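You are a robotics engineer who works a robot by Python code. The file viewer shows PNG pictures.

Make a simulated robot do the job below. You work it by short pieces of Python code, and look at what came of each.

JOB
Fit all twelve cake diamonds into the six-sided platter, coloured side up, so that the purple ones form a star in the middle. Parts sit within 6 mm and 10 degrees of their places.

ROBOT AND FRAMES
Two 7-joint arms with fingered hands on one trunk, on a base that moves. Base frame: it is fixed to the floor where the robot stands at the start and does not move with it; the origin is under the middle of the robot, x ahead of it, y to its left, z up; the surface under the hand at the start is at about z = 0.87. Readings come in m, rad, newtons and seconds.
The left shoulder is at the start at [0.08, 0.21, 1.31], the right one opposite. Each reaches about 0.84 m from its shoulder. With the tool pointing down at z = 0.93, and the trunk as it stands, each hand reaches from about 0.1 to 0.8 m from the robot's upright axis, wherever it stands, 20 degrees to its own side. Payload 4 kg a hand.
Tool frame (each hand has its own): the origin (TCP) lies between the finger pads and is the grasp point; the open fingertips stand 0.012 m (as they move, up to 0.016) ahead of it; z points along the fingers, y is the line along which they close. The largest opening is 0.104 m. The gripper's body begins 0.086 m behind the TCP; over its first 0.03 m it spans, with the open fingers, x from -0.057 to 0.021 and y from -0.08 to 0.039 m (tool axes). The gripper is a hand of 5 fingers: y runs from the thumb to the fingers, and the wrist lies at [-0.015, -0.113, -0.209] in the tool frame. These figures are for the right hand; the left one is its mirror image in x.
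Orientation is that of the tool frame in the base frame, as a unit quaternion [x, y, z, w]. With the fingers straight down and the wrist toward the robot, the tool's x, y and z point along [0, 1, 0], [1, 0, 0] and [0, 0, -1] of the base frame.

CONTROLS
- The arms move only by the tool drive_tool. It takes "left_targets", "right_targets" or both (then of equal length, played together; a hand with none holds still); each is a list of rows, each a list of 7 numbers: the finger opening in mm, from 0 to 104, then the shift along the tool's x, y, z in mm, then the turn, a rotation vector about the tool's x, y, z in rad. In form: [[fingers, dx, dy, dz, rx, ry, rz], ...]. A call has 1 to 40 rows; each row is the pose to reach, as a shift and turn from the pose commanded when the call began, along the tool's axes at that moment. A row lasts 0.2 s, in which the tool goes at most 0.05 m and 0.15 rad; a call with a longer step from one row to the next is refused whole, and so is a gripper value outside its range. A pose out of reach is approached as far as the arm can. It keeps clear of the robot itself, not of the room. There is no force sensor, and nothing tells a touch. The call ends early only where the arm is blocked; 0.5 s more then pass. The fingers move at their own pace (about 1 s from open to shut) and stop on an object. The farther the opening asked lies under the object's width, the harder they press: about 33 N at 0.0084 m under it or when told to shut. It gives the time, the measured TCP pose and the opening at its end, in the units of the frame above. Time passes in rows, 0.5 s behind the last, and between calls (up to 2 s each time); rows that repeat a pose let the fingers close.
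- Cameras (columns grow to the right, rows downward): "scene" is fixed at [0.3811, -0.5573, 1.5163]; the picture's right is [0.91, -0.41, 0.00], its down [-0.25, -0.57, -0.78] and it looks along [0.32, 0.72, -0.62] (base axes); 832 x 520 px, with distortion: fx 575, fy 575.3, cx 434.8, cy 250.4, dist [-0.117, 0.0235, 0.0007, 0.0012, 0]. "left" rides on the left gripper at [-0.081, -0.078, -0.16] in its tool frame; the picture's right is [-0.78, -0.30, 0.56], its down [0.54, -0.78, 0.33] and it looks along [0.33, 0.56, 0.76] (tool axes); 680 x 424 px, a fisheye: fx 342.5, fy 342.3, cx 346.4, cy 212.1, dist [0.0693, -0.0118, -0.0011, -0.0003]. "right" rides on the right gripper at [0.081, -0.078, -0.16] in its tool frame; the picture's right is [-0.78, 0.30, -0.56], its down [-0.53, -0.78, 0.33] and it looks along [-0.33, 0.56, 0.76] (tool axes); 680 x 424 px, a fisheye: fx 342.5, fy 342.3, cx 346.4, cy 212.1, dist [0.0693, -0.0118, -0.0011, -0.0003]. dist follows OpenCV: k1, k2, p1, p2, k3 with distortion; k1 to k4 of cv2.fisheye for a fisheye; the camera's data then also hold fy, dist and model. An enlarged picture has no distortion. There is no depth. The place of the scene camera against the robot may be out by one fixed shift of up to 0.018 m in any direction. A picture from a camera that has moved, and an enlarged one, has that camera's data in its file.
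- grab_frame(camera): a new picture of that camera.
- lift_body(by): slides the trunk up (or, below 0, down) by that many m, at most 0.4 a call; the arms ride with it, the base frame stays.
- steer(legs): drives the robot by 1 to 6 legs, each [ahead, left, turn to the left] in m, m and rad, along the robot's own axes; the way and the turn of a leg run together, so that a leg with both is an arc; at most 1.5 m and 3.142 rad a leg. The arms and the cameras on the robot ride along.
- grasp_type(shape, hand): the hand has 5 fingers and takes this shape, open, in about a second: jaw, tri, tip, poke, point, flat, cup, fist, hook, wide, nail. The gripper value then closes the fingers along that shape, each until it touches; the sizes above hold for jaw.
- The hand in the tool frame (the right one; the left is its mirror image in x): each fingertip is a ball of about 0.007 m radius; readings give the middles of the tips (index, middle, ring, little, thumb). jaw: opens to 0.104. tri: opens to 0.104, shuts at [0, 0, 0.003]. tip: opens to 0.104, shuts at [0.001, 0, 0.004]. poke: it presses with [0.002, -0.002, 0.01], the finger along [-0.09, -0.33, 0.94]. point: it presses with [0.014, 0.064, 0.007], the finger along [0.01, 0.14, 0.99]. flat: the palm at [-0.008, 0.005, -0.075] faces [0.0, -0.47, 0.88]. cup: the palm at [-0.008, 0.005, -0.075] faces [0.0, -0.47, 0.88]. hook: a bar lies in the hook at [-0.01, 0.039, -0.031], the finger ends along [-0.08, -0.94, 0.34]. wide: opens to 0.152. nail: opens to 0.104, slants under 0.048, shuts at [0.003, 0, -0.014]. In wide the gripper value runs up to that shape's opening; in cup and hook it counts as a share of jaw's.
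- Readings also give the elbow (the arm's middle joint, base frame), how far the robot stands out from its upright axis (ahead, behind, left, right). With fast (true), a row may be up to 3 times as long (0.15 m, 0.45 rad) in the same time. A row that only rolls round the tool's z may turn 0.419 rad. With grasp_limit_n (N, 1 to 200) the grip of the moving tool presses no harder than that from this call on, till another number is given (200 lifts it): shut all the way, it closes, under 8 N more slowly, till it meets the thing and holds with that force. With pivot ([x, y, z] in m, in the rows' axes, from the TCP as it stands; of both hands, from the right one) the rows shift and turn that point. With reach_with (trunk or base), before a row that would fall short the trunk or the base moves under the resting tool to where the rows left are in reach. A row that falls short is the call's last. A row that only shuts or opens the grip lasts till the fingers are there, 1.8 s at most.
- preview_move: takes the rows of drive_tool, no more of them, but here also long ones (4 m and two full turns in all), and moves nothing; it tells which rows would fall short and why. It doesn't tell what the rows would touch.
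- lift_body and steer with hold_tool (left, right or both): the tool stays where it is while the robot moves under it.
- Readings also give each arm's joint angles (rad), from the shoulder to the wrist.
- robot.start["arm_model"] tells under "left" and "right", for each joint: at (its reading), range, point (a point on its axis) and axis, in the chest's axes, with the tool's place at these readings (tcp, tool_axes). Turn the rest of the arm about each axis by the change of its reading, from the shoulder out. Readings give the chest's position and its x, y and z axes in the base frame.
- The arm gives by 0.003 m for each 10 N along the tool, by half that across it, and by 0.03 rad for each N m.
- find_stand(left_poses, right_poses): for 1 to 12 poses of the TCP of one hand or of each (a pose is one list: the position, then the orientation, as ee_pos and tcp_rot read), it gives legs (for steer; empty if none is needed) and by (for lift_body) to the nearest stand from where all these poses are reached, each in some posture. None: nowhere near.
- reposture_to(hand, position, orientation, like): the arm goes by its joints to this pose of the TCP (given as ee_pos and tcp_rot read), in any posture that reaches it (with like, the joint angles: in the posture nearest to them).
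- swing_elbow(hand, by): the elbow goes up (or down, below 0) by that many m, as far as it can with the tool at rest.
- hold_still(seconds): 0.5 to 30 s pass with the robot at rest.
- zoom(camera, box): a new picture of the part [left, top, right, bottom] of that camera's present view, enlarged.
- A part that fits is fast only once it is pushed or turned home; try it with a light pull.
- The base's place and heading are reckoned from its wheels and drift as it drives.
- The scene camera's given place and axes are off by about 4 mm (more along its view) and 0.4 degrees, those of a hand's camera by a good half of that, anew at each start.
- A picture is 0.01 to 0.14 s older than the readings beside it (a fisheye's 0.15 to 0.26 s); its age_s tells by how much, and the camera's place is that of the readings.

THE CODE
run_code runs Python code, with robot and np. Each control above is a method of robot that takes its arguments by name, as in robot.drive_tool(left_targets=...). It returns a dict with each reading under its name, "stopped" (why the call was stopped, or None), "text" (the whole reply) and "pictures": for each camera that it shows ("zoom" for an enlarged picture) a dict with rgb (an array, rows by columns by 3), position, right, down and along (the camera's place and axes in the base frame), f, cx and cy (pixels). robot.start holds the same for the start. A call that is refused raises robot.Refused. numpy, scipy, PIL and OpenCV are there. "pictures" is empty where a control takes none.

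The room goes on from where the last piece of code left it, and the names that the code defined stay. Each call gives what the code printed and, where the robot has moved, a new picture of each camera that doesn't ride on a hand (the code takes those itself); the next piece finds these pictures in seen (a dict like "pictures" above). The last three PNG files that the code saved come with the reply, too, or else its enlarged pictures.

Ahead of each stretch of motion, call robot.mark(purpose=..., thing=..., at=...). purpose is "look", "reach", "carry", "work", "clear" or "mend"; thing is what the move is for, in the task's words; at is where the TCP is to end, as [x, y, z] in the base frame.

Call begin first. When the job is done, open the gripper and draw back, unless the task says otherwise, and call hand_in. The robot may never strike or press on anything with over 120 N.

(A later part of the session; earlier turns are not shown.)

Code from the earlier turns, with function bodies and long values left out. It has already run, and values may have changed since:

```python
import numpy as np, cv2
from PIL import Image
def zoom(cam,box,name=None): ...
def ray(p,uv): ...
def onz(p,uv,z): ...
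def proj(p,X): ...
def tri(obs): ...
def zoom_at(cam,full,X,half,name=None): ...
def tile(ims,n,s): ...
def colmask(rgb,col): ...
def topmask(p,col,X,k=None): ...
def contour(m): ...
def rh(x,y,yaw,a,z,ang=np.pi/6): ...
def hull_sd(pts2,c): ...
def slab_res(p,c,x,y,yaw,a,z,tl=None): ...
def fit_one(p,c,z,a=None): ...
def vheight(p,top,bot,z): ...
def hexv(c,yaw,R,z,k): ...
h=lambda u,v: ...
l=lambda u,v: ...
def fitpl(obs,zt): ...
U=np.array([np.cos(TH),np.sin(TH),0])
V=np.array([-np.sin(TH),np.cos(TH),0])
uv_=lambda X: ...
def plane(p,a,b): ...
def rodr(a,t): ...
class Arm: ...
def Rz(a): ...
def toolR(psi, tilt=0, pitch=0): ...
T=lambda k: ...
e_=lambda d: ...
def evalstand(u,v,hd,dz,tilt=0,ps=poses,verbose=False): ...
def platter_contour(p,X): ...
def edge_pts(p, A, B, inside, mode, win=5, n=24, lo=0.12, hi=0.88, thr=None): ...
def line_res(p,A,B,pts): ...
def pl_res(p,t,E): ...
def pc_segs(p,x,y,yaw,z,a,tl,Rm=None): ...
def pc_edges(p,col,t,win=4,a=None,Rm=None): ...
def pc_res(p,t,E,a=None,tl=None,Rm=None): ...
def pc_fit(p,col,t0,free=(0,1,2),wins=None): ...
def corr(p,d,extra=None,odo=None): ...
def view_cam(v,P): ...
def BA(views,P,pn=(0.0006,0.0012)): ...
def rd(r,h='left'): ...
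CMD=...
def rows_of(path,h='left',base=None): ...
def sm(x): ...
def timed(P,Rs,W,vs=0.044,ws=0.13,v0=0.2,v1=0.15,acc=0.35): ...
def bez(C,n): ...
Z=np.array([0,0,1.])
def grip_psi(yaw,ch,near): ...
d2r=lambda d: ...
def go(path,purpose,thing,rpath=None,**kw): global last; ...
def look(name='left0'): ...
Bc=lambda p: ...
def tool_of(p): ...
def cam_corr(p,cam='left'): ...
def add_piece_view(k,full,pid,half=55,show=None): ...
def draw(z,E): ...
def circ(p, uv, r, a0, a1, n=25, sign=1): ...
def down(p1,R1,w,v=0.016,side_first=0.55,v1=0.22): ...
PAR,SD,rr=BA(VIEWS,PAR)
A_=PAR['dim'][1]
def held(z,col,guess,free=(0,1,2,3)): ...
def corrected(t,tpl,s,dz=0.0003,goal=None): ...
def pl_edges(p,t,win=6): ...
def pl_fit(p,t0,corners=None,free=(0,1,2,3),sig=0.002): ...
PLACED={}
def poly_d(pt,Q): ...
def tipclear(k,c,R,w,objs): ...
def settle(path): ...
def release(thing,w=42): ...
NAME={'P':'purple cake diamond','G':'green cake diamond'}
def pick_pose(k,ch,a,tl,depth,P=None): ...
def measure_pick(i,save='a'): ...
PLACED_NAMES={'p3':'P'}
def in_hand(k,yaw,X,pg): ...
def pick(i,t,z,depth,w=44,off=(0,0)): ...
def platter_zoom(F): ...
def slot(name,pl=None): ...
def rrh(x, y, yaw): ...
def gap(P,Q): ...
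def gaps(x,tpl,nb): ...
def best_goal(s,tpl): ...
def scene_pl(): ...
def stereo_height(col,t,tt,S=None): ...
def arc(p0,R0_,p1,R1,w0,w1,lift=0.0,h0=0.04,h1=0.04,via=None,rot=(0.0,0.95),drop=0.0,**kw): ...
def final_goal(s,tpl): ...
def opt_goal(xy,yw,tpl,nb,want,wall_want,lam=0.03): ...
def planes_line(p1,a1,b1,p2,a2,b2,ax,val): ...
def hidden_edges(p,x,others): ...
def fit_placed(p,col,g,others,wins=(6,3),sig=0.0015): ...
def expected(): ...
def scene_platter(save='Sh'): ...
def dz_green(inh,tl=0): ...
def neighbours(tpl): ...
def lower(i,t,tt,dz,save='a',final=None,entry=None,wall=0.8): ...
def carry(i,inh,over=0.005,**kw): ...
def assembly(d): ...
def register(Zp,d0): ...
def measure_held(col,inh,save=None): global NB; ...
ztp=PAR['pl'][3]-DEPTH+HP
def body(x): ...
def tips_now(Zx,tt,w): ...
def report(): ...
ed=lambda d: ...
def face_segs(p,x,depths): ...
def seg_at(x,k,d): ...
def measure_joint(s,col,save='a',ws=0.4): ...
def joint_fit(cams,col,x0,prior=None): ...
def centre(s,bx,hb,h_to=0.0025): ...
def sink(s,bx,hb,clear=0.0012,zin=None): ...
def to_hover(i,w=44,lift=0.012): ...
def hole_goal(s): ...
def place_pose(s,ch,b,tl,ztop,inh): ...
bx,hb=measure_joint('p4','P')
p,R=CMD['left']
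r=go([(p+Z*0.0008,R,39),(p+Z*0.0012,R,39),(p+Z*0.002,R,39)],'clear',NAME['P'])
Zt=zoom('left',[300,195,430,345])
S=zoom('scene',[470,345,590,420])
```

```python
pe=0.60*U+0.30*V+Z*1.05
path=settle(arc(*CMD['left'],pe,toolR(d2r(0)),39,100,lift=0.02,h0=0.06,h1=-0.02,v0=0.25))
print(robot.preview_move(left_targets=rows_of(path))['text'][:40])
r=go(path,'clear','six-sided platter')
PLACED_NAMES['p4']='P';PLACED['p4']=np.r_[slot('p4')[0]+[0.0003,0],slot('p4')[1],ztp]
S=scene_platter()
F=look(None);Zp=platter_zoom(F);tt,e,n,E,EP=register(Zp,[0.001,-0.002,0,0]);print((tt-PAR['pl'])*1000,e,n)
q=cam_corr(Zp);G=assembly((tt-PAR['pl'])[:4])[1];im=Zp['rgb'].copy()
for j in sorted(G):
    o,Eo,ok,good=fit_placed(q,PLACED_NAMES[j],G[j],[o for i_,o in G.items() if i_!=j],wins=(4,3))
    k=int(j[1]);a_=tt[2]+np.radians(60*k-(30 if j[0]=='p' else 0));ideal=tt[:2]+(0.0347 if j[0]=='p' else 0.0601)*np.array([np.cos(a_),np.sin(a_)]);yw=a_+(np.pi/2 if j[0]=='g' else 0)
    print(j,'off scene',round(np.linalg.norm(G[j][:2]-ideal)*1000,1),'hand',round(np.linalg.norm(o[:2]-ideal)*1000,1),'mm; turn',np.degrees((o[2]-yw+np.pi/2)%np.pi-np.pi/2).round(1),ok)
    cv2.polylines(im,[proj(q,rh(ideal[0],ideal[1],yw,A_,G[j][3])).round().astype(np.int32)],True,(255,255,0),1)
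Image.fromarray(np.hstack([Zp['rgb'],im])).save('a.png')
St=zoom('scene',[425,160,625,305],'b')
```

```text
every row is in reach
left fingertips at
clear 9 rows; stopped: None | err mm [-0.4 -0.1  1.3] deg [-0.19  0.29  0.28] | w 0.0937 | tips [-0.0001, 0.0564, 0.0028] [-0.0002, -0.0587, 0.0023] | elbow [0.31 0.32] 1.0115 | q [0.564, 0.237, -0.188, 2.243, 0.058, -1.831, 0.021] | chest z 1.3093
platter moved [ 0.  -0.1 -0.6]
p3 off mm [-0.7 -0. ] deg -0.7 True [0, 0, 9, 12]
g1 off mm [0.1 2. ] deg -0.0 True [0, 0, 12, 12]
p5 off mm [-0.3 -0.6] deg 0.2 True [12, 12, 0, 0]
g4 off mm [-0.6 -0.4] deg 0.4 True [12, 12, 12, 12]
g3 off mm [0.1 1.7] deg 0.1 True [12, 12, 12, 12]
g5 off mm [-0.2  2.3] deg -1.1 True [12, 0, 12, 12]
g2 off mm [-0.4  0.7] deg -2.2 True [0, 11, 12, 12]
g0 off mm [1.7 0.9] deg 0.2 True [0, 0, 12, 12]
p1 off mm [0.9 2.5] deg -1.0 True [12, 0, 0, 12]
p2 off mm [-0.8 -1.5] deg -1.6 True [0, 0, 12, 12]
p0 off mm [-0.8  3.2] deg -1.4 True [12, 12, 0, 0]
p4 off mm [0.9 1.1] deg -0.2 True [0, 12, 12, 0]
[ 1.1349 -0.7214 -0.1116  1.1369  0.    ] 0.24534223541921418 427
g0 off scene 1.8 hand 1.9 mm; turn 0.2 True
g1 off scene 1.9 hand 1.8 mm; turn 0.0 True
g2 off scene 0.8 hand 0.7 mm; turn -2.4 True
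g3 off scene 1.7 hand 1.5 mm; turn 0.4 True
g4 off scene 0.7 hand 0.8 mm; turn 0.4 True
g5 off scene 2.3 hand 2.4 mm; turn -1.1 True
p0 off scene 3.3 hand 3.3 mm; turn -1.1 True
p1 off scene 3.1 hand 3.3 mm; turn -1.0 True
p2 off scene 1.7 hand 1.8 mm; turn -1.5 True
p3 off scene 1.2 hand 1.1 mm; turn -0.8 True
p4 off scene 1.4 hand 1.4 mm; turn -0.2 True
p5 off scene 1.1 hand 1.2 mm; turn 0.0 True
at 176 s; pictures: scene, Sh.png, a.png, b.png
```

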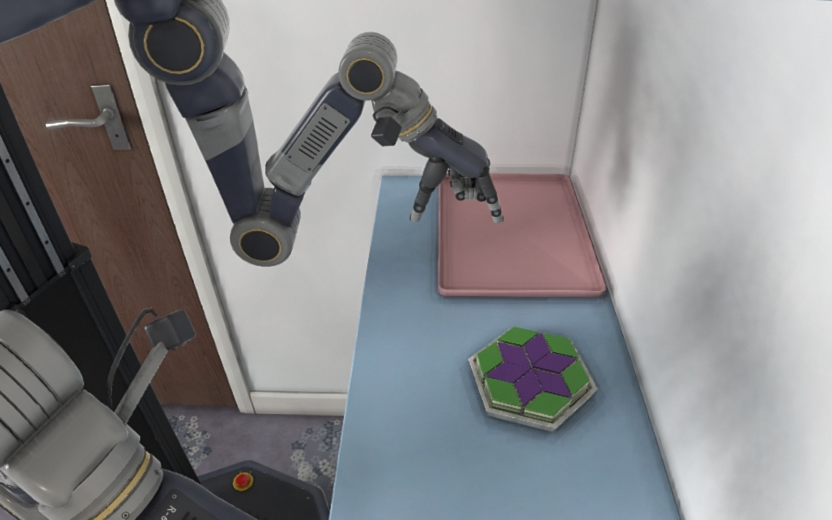

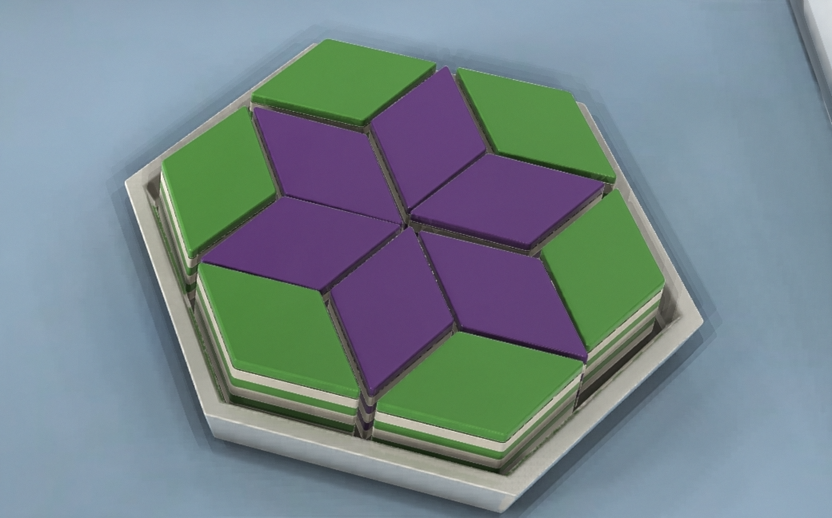

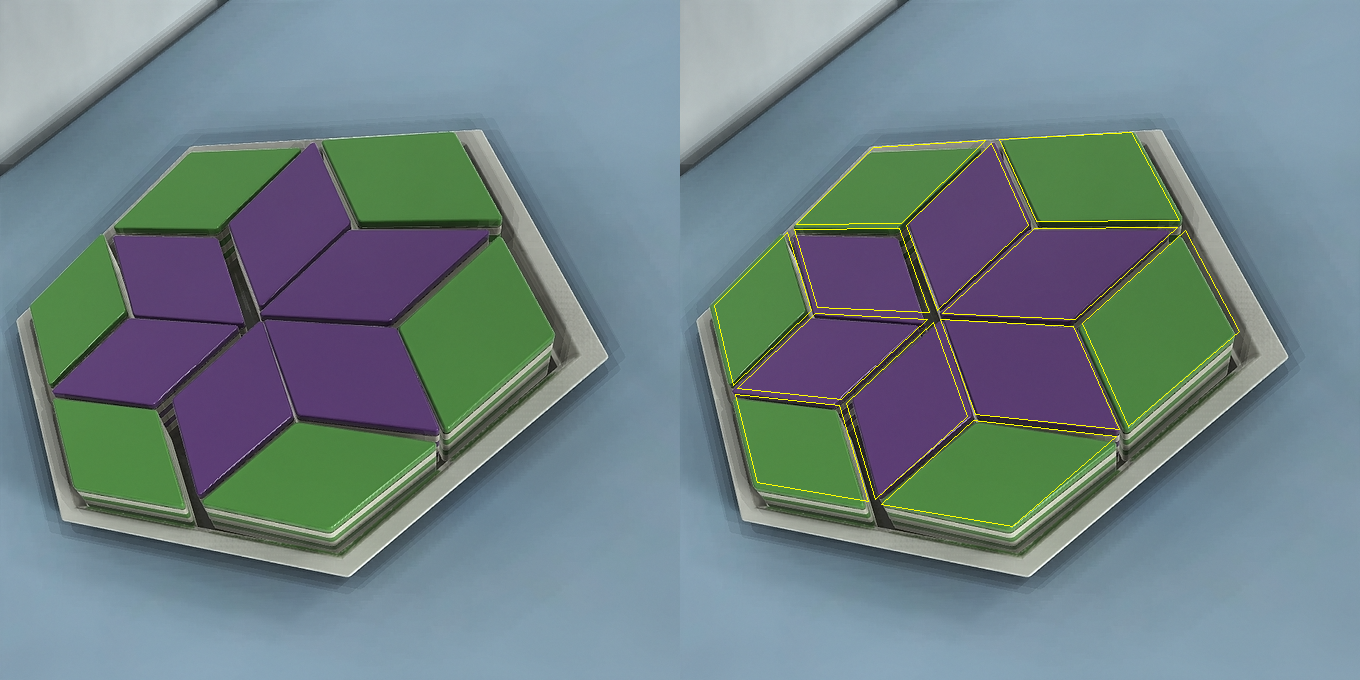

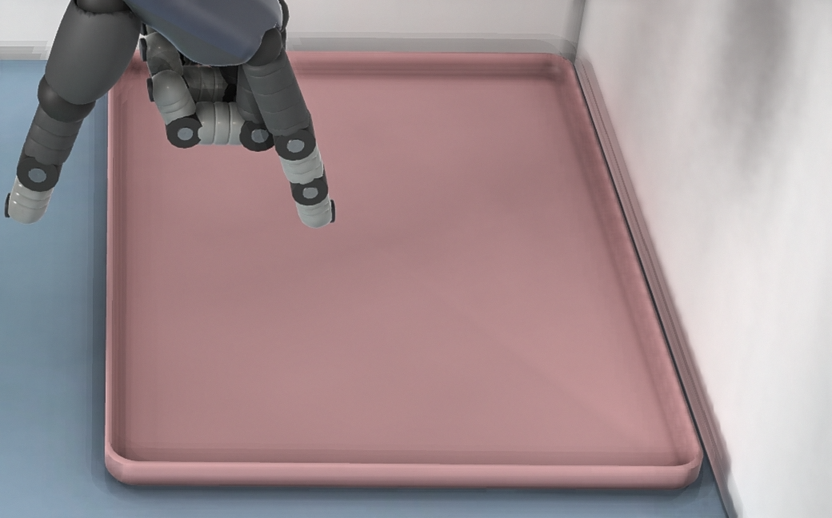

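Request:
hand_in()

```text
Handed in.
```

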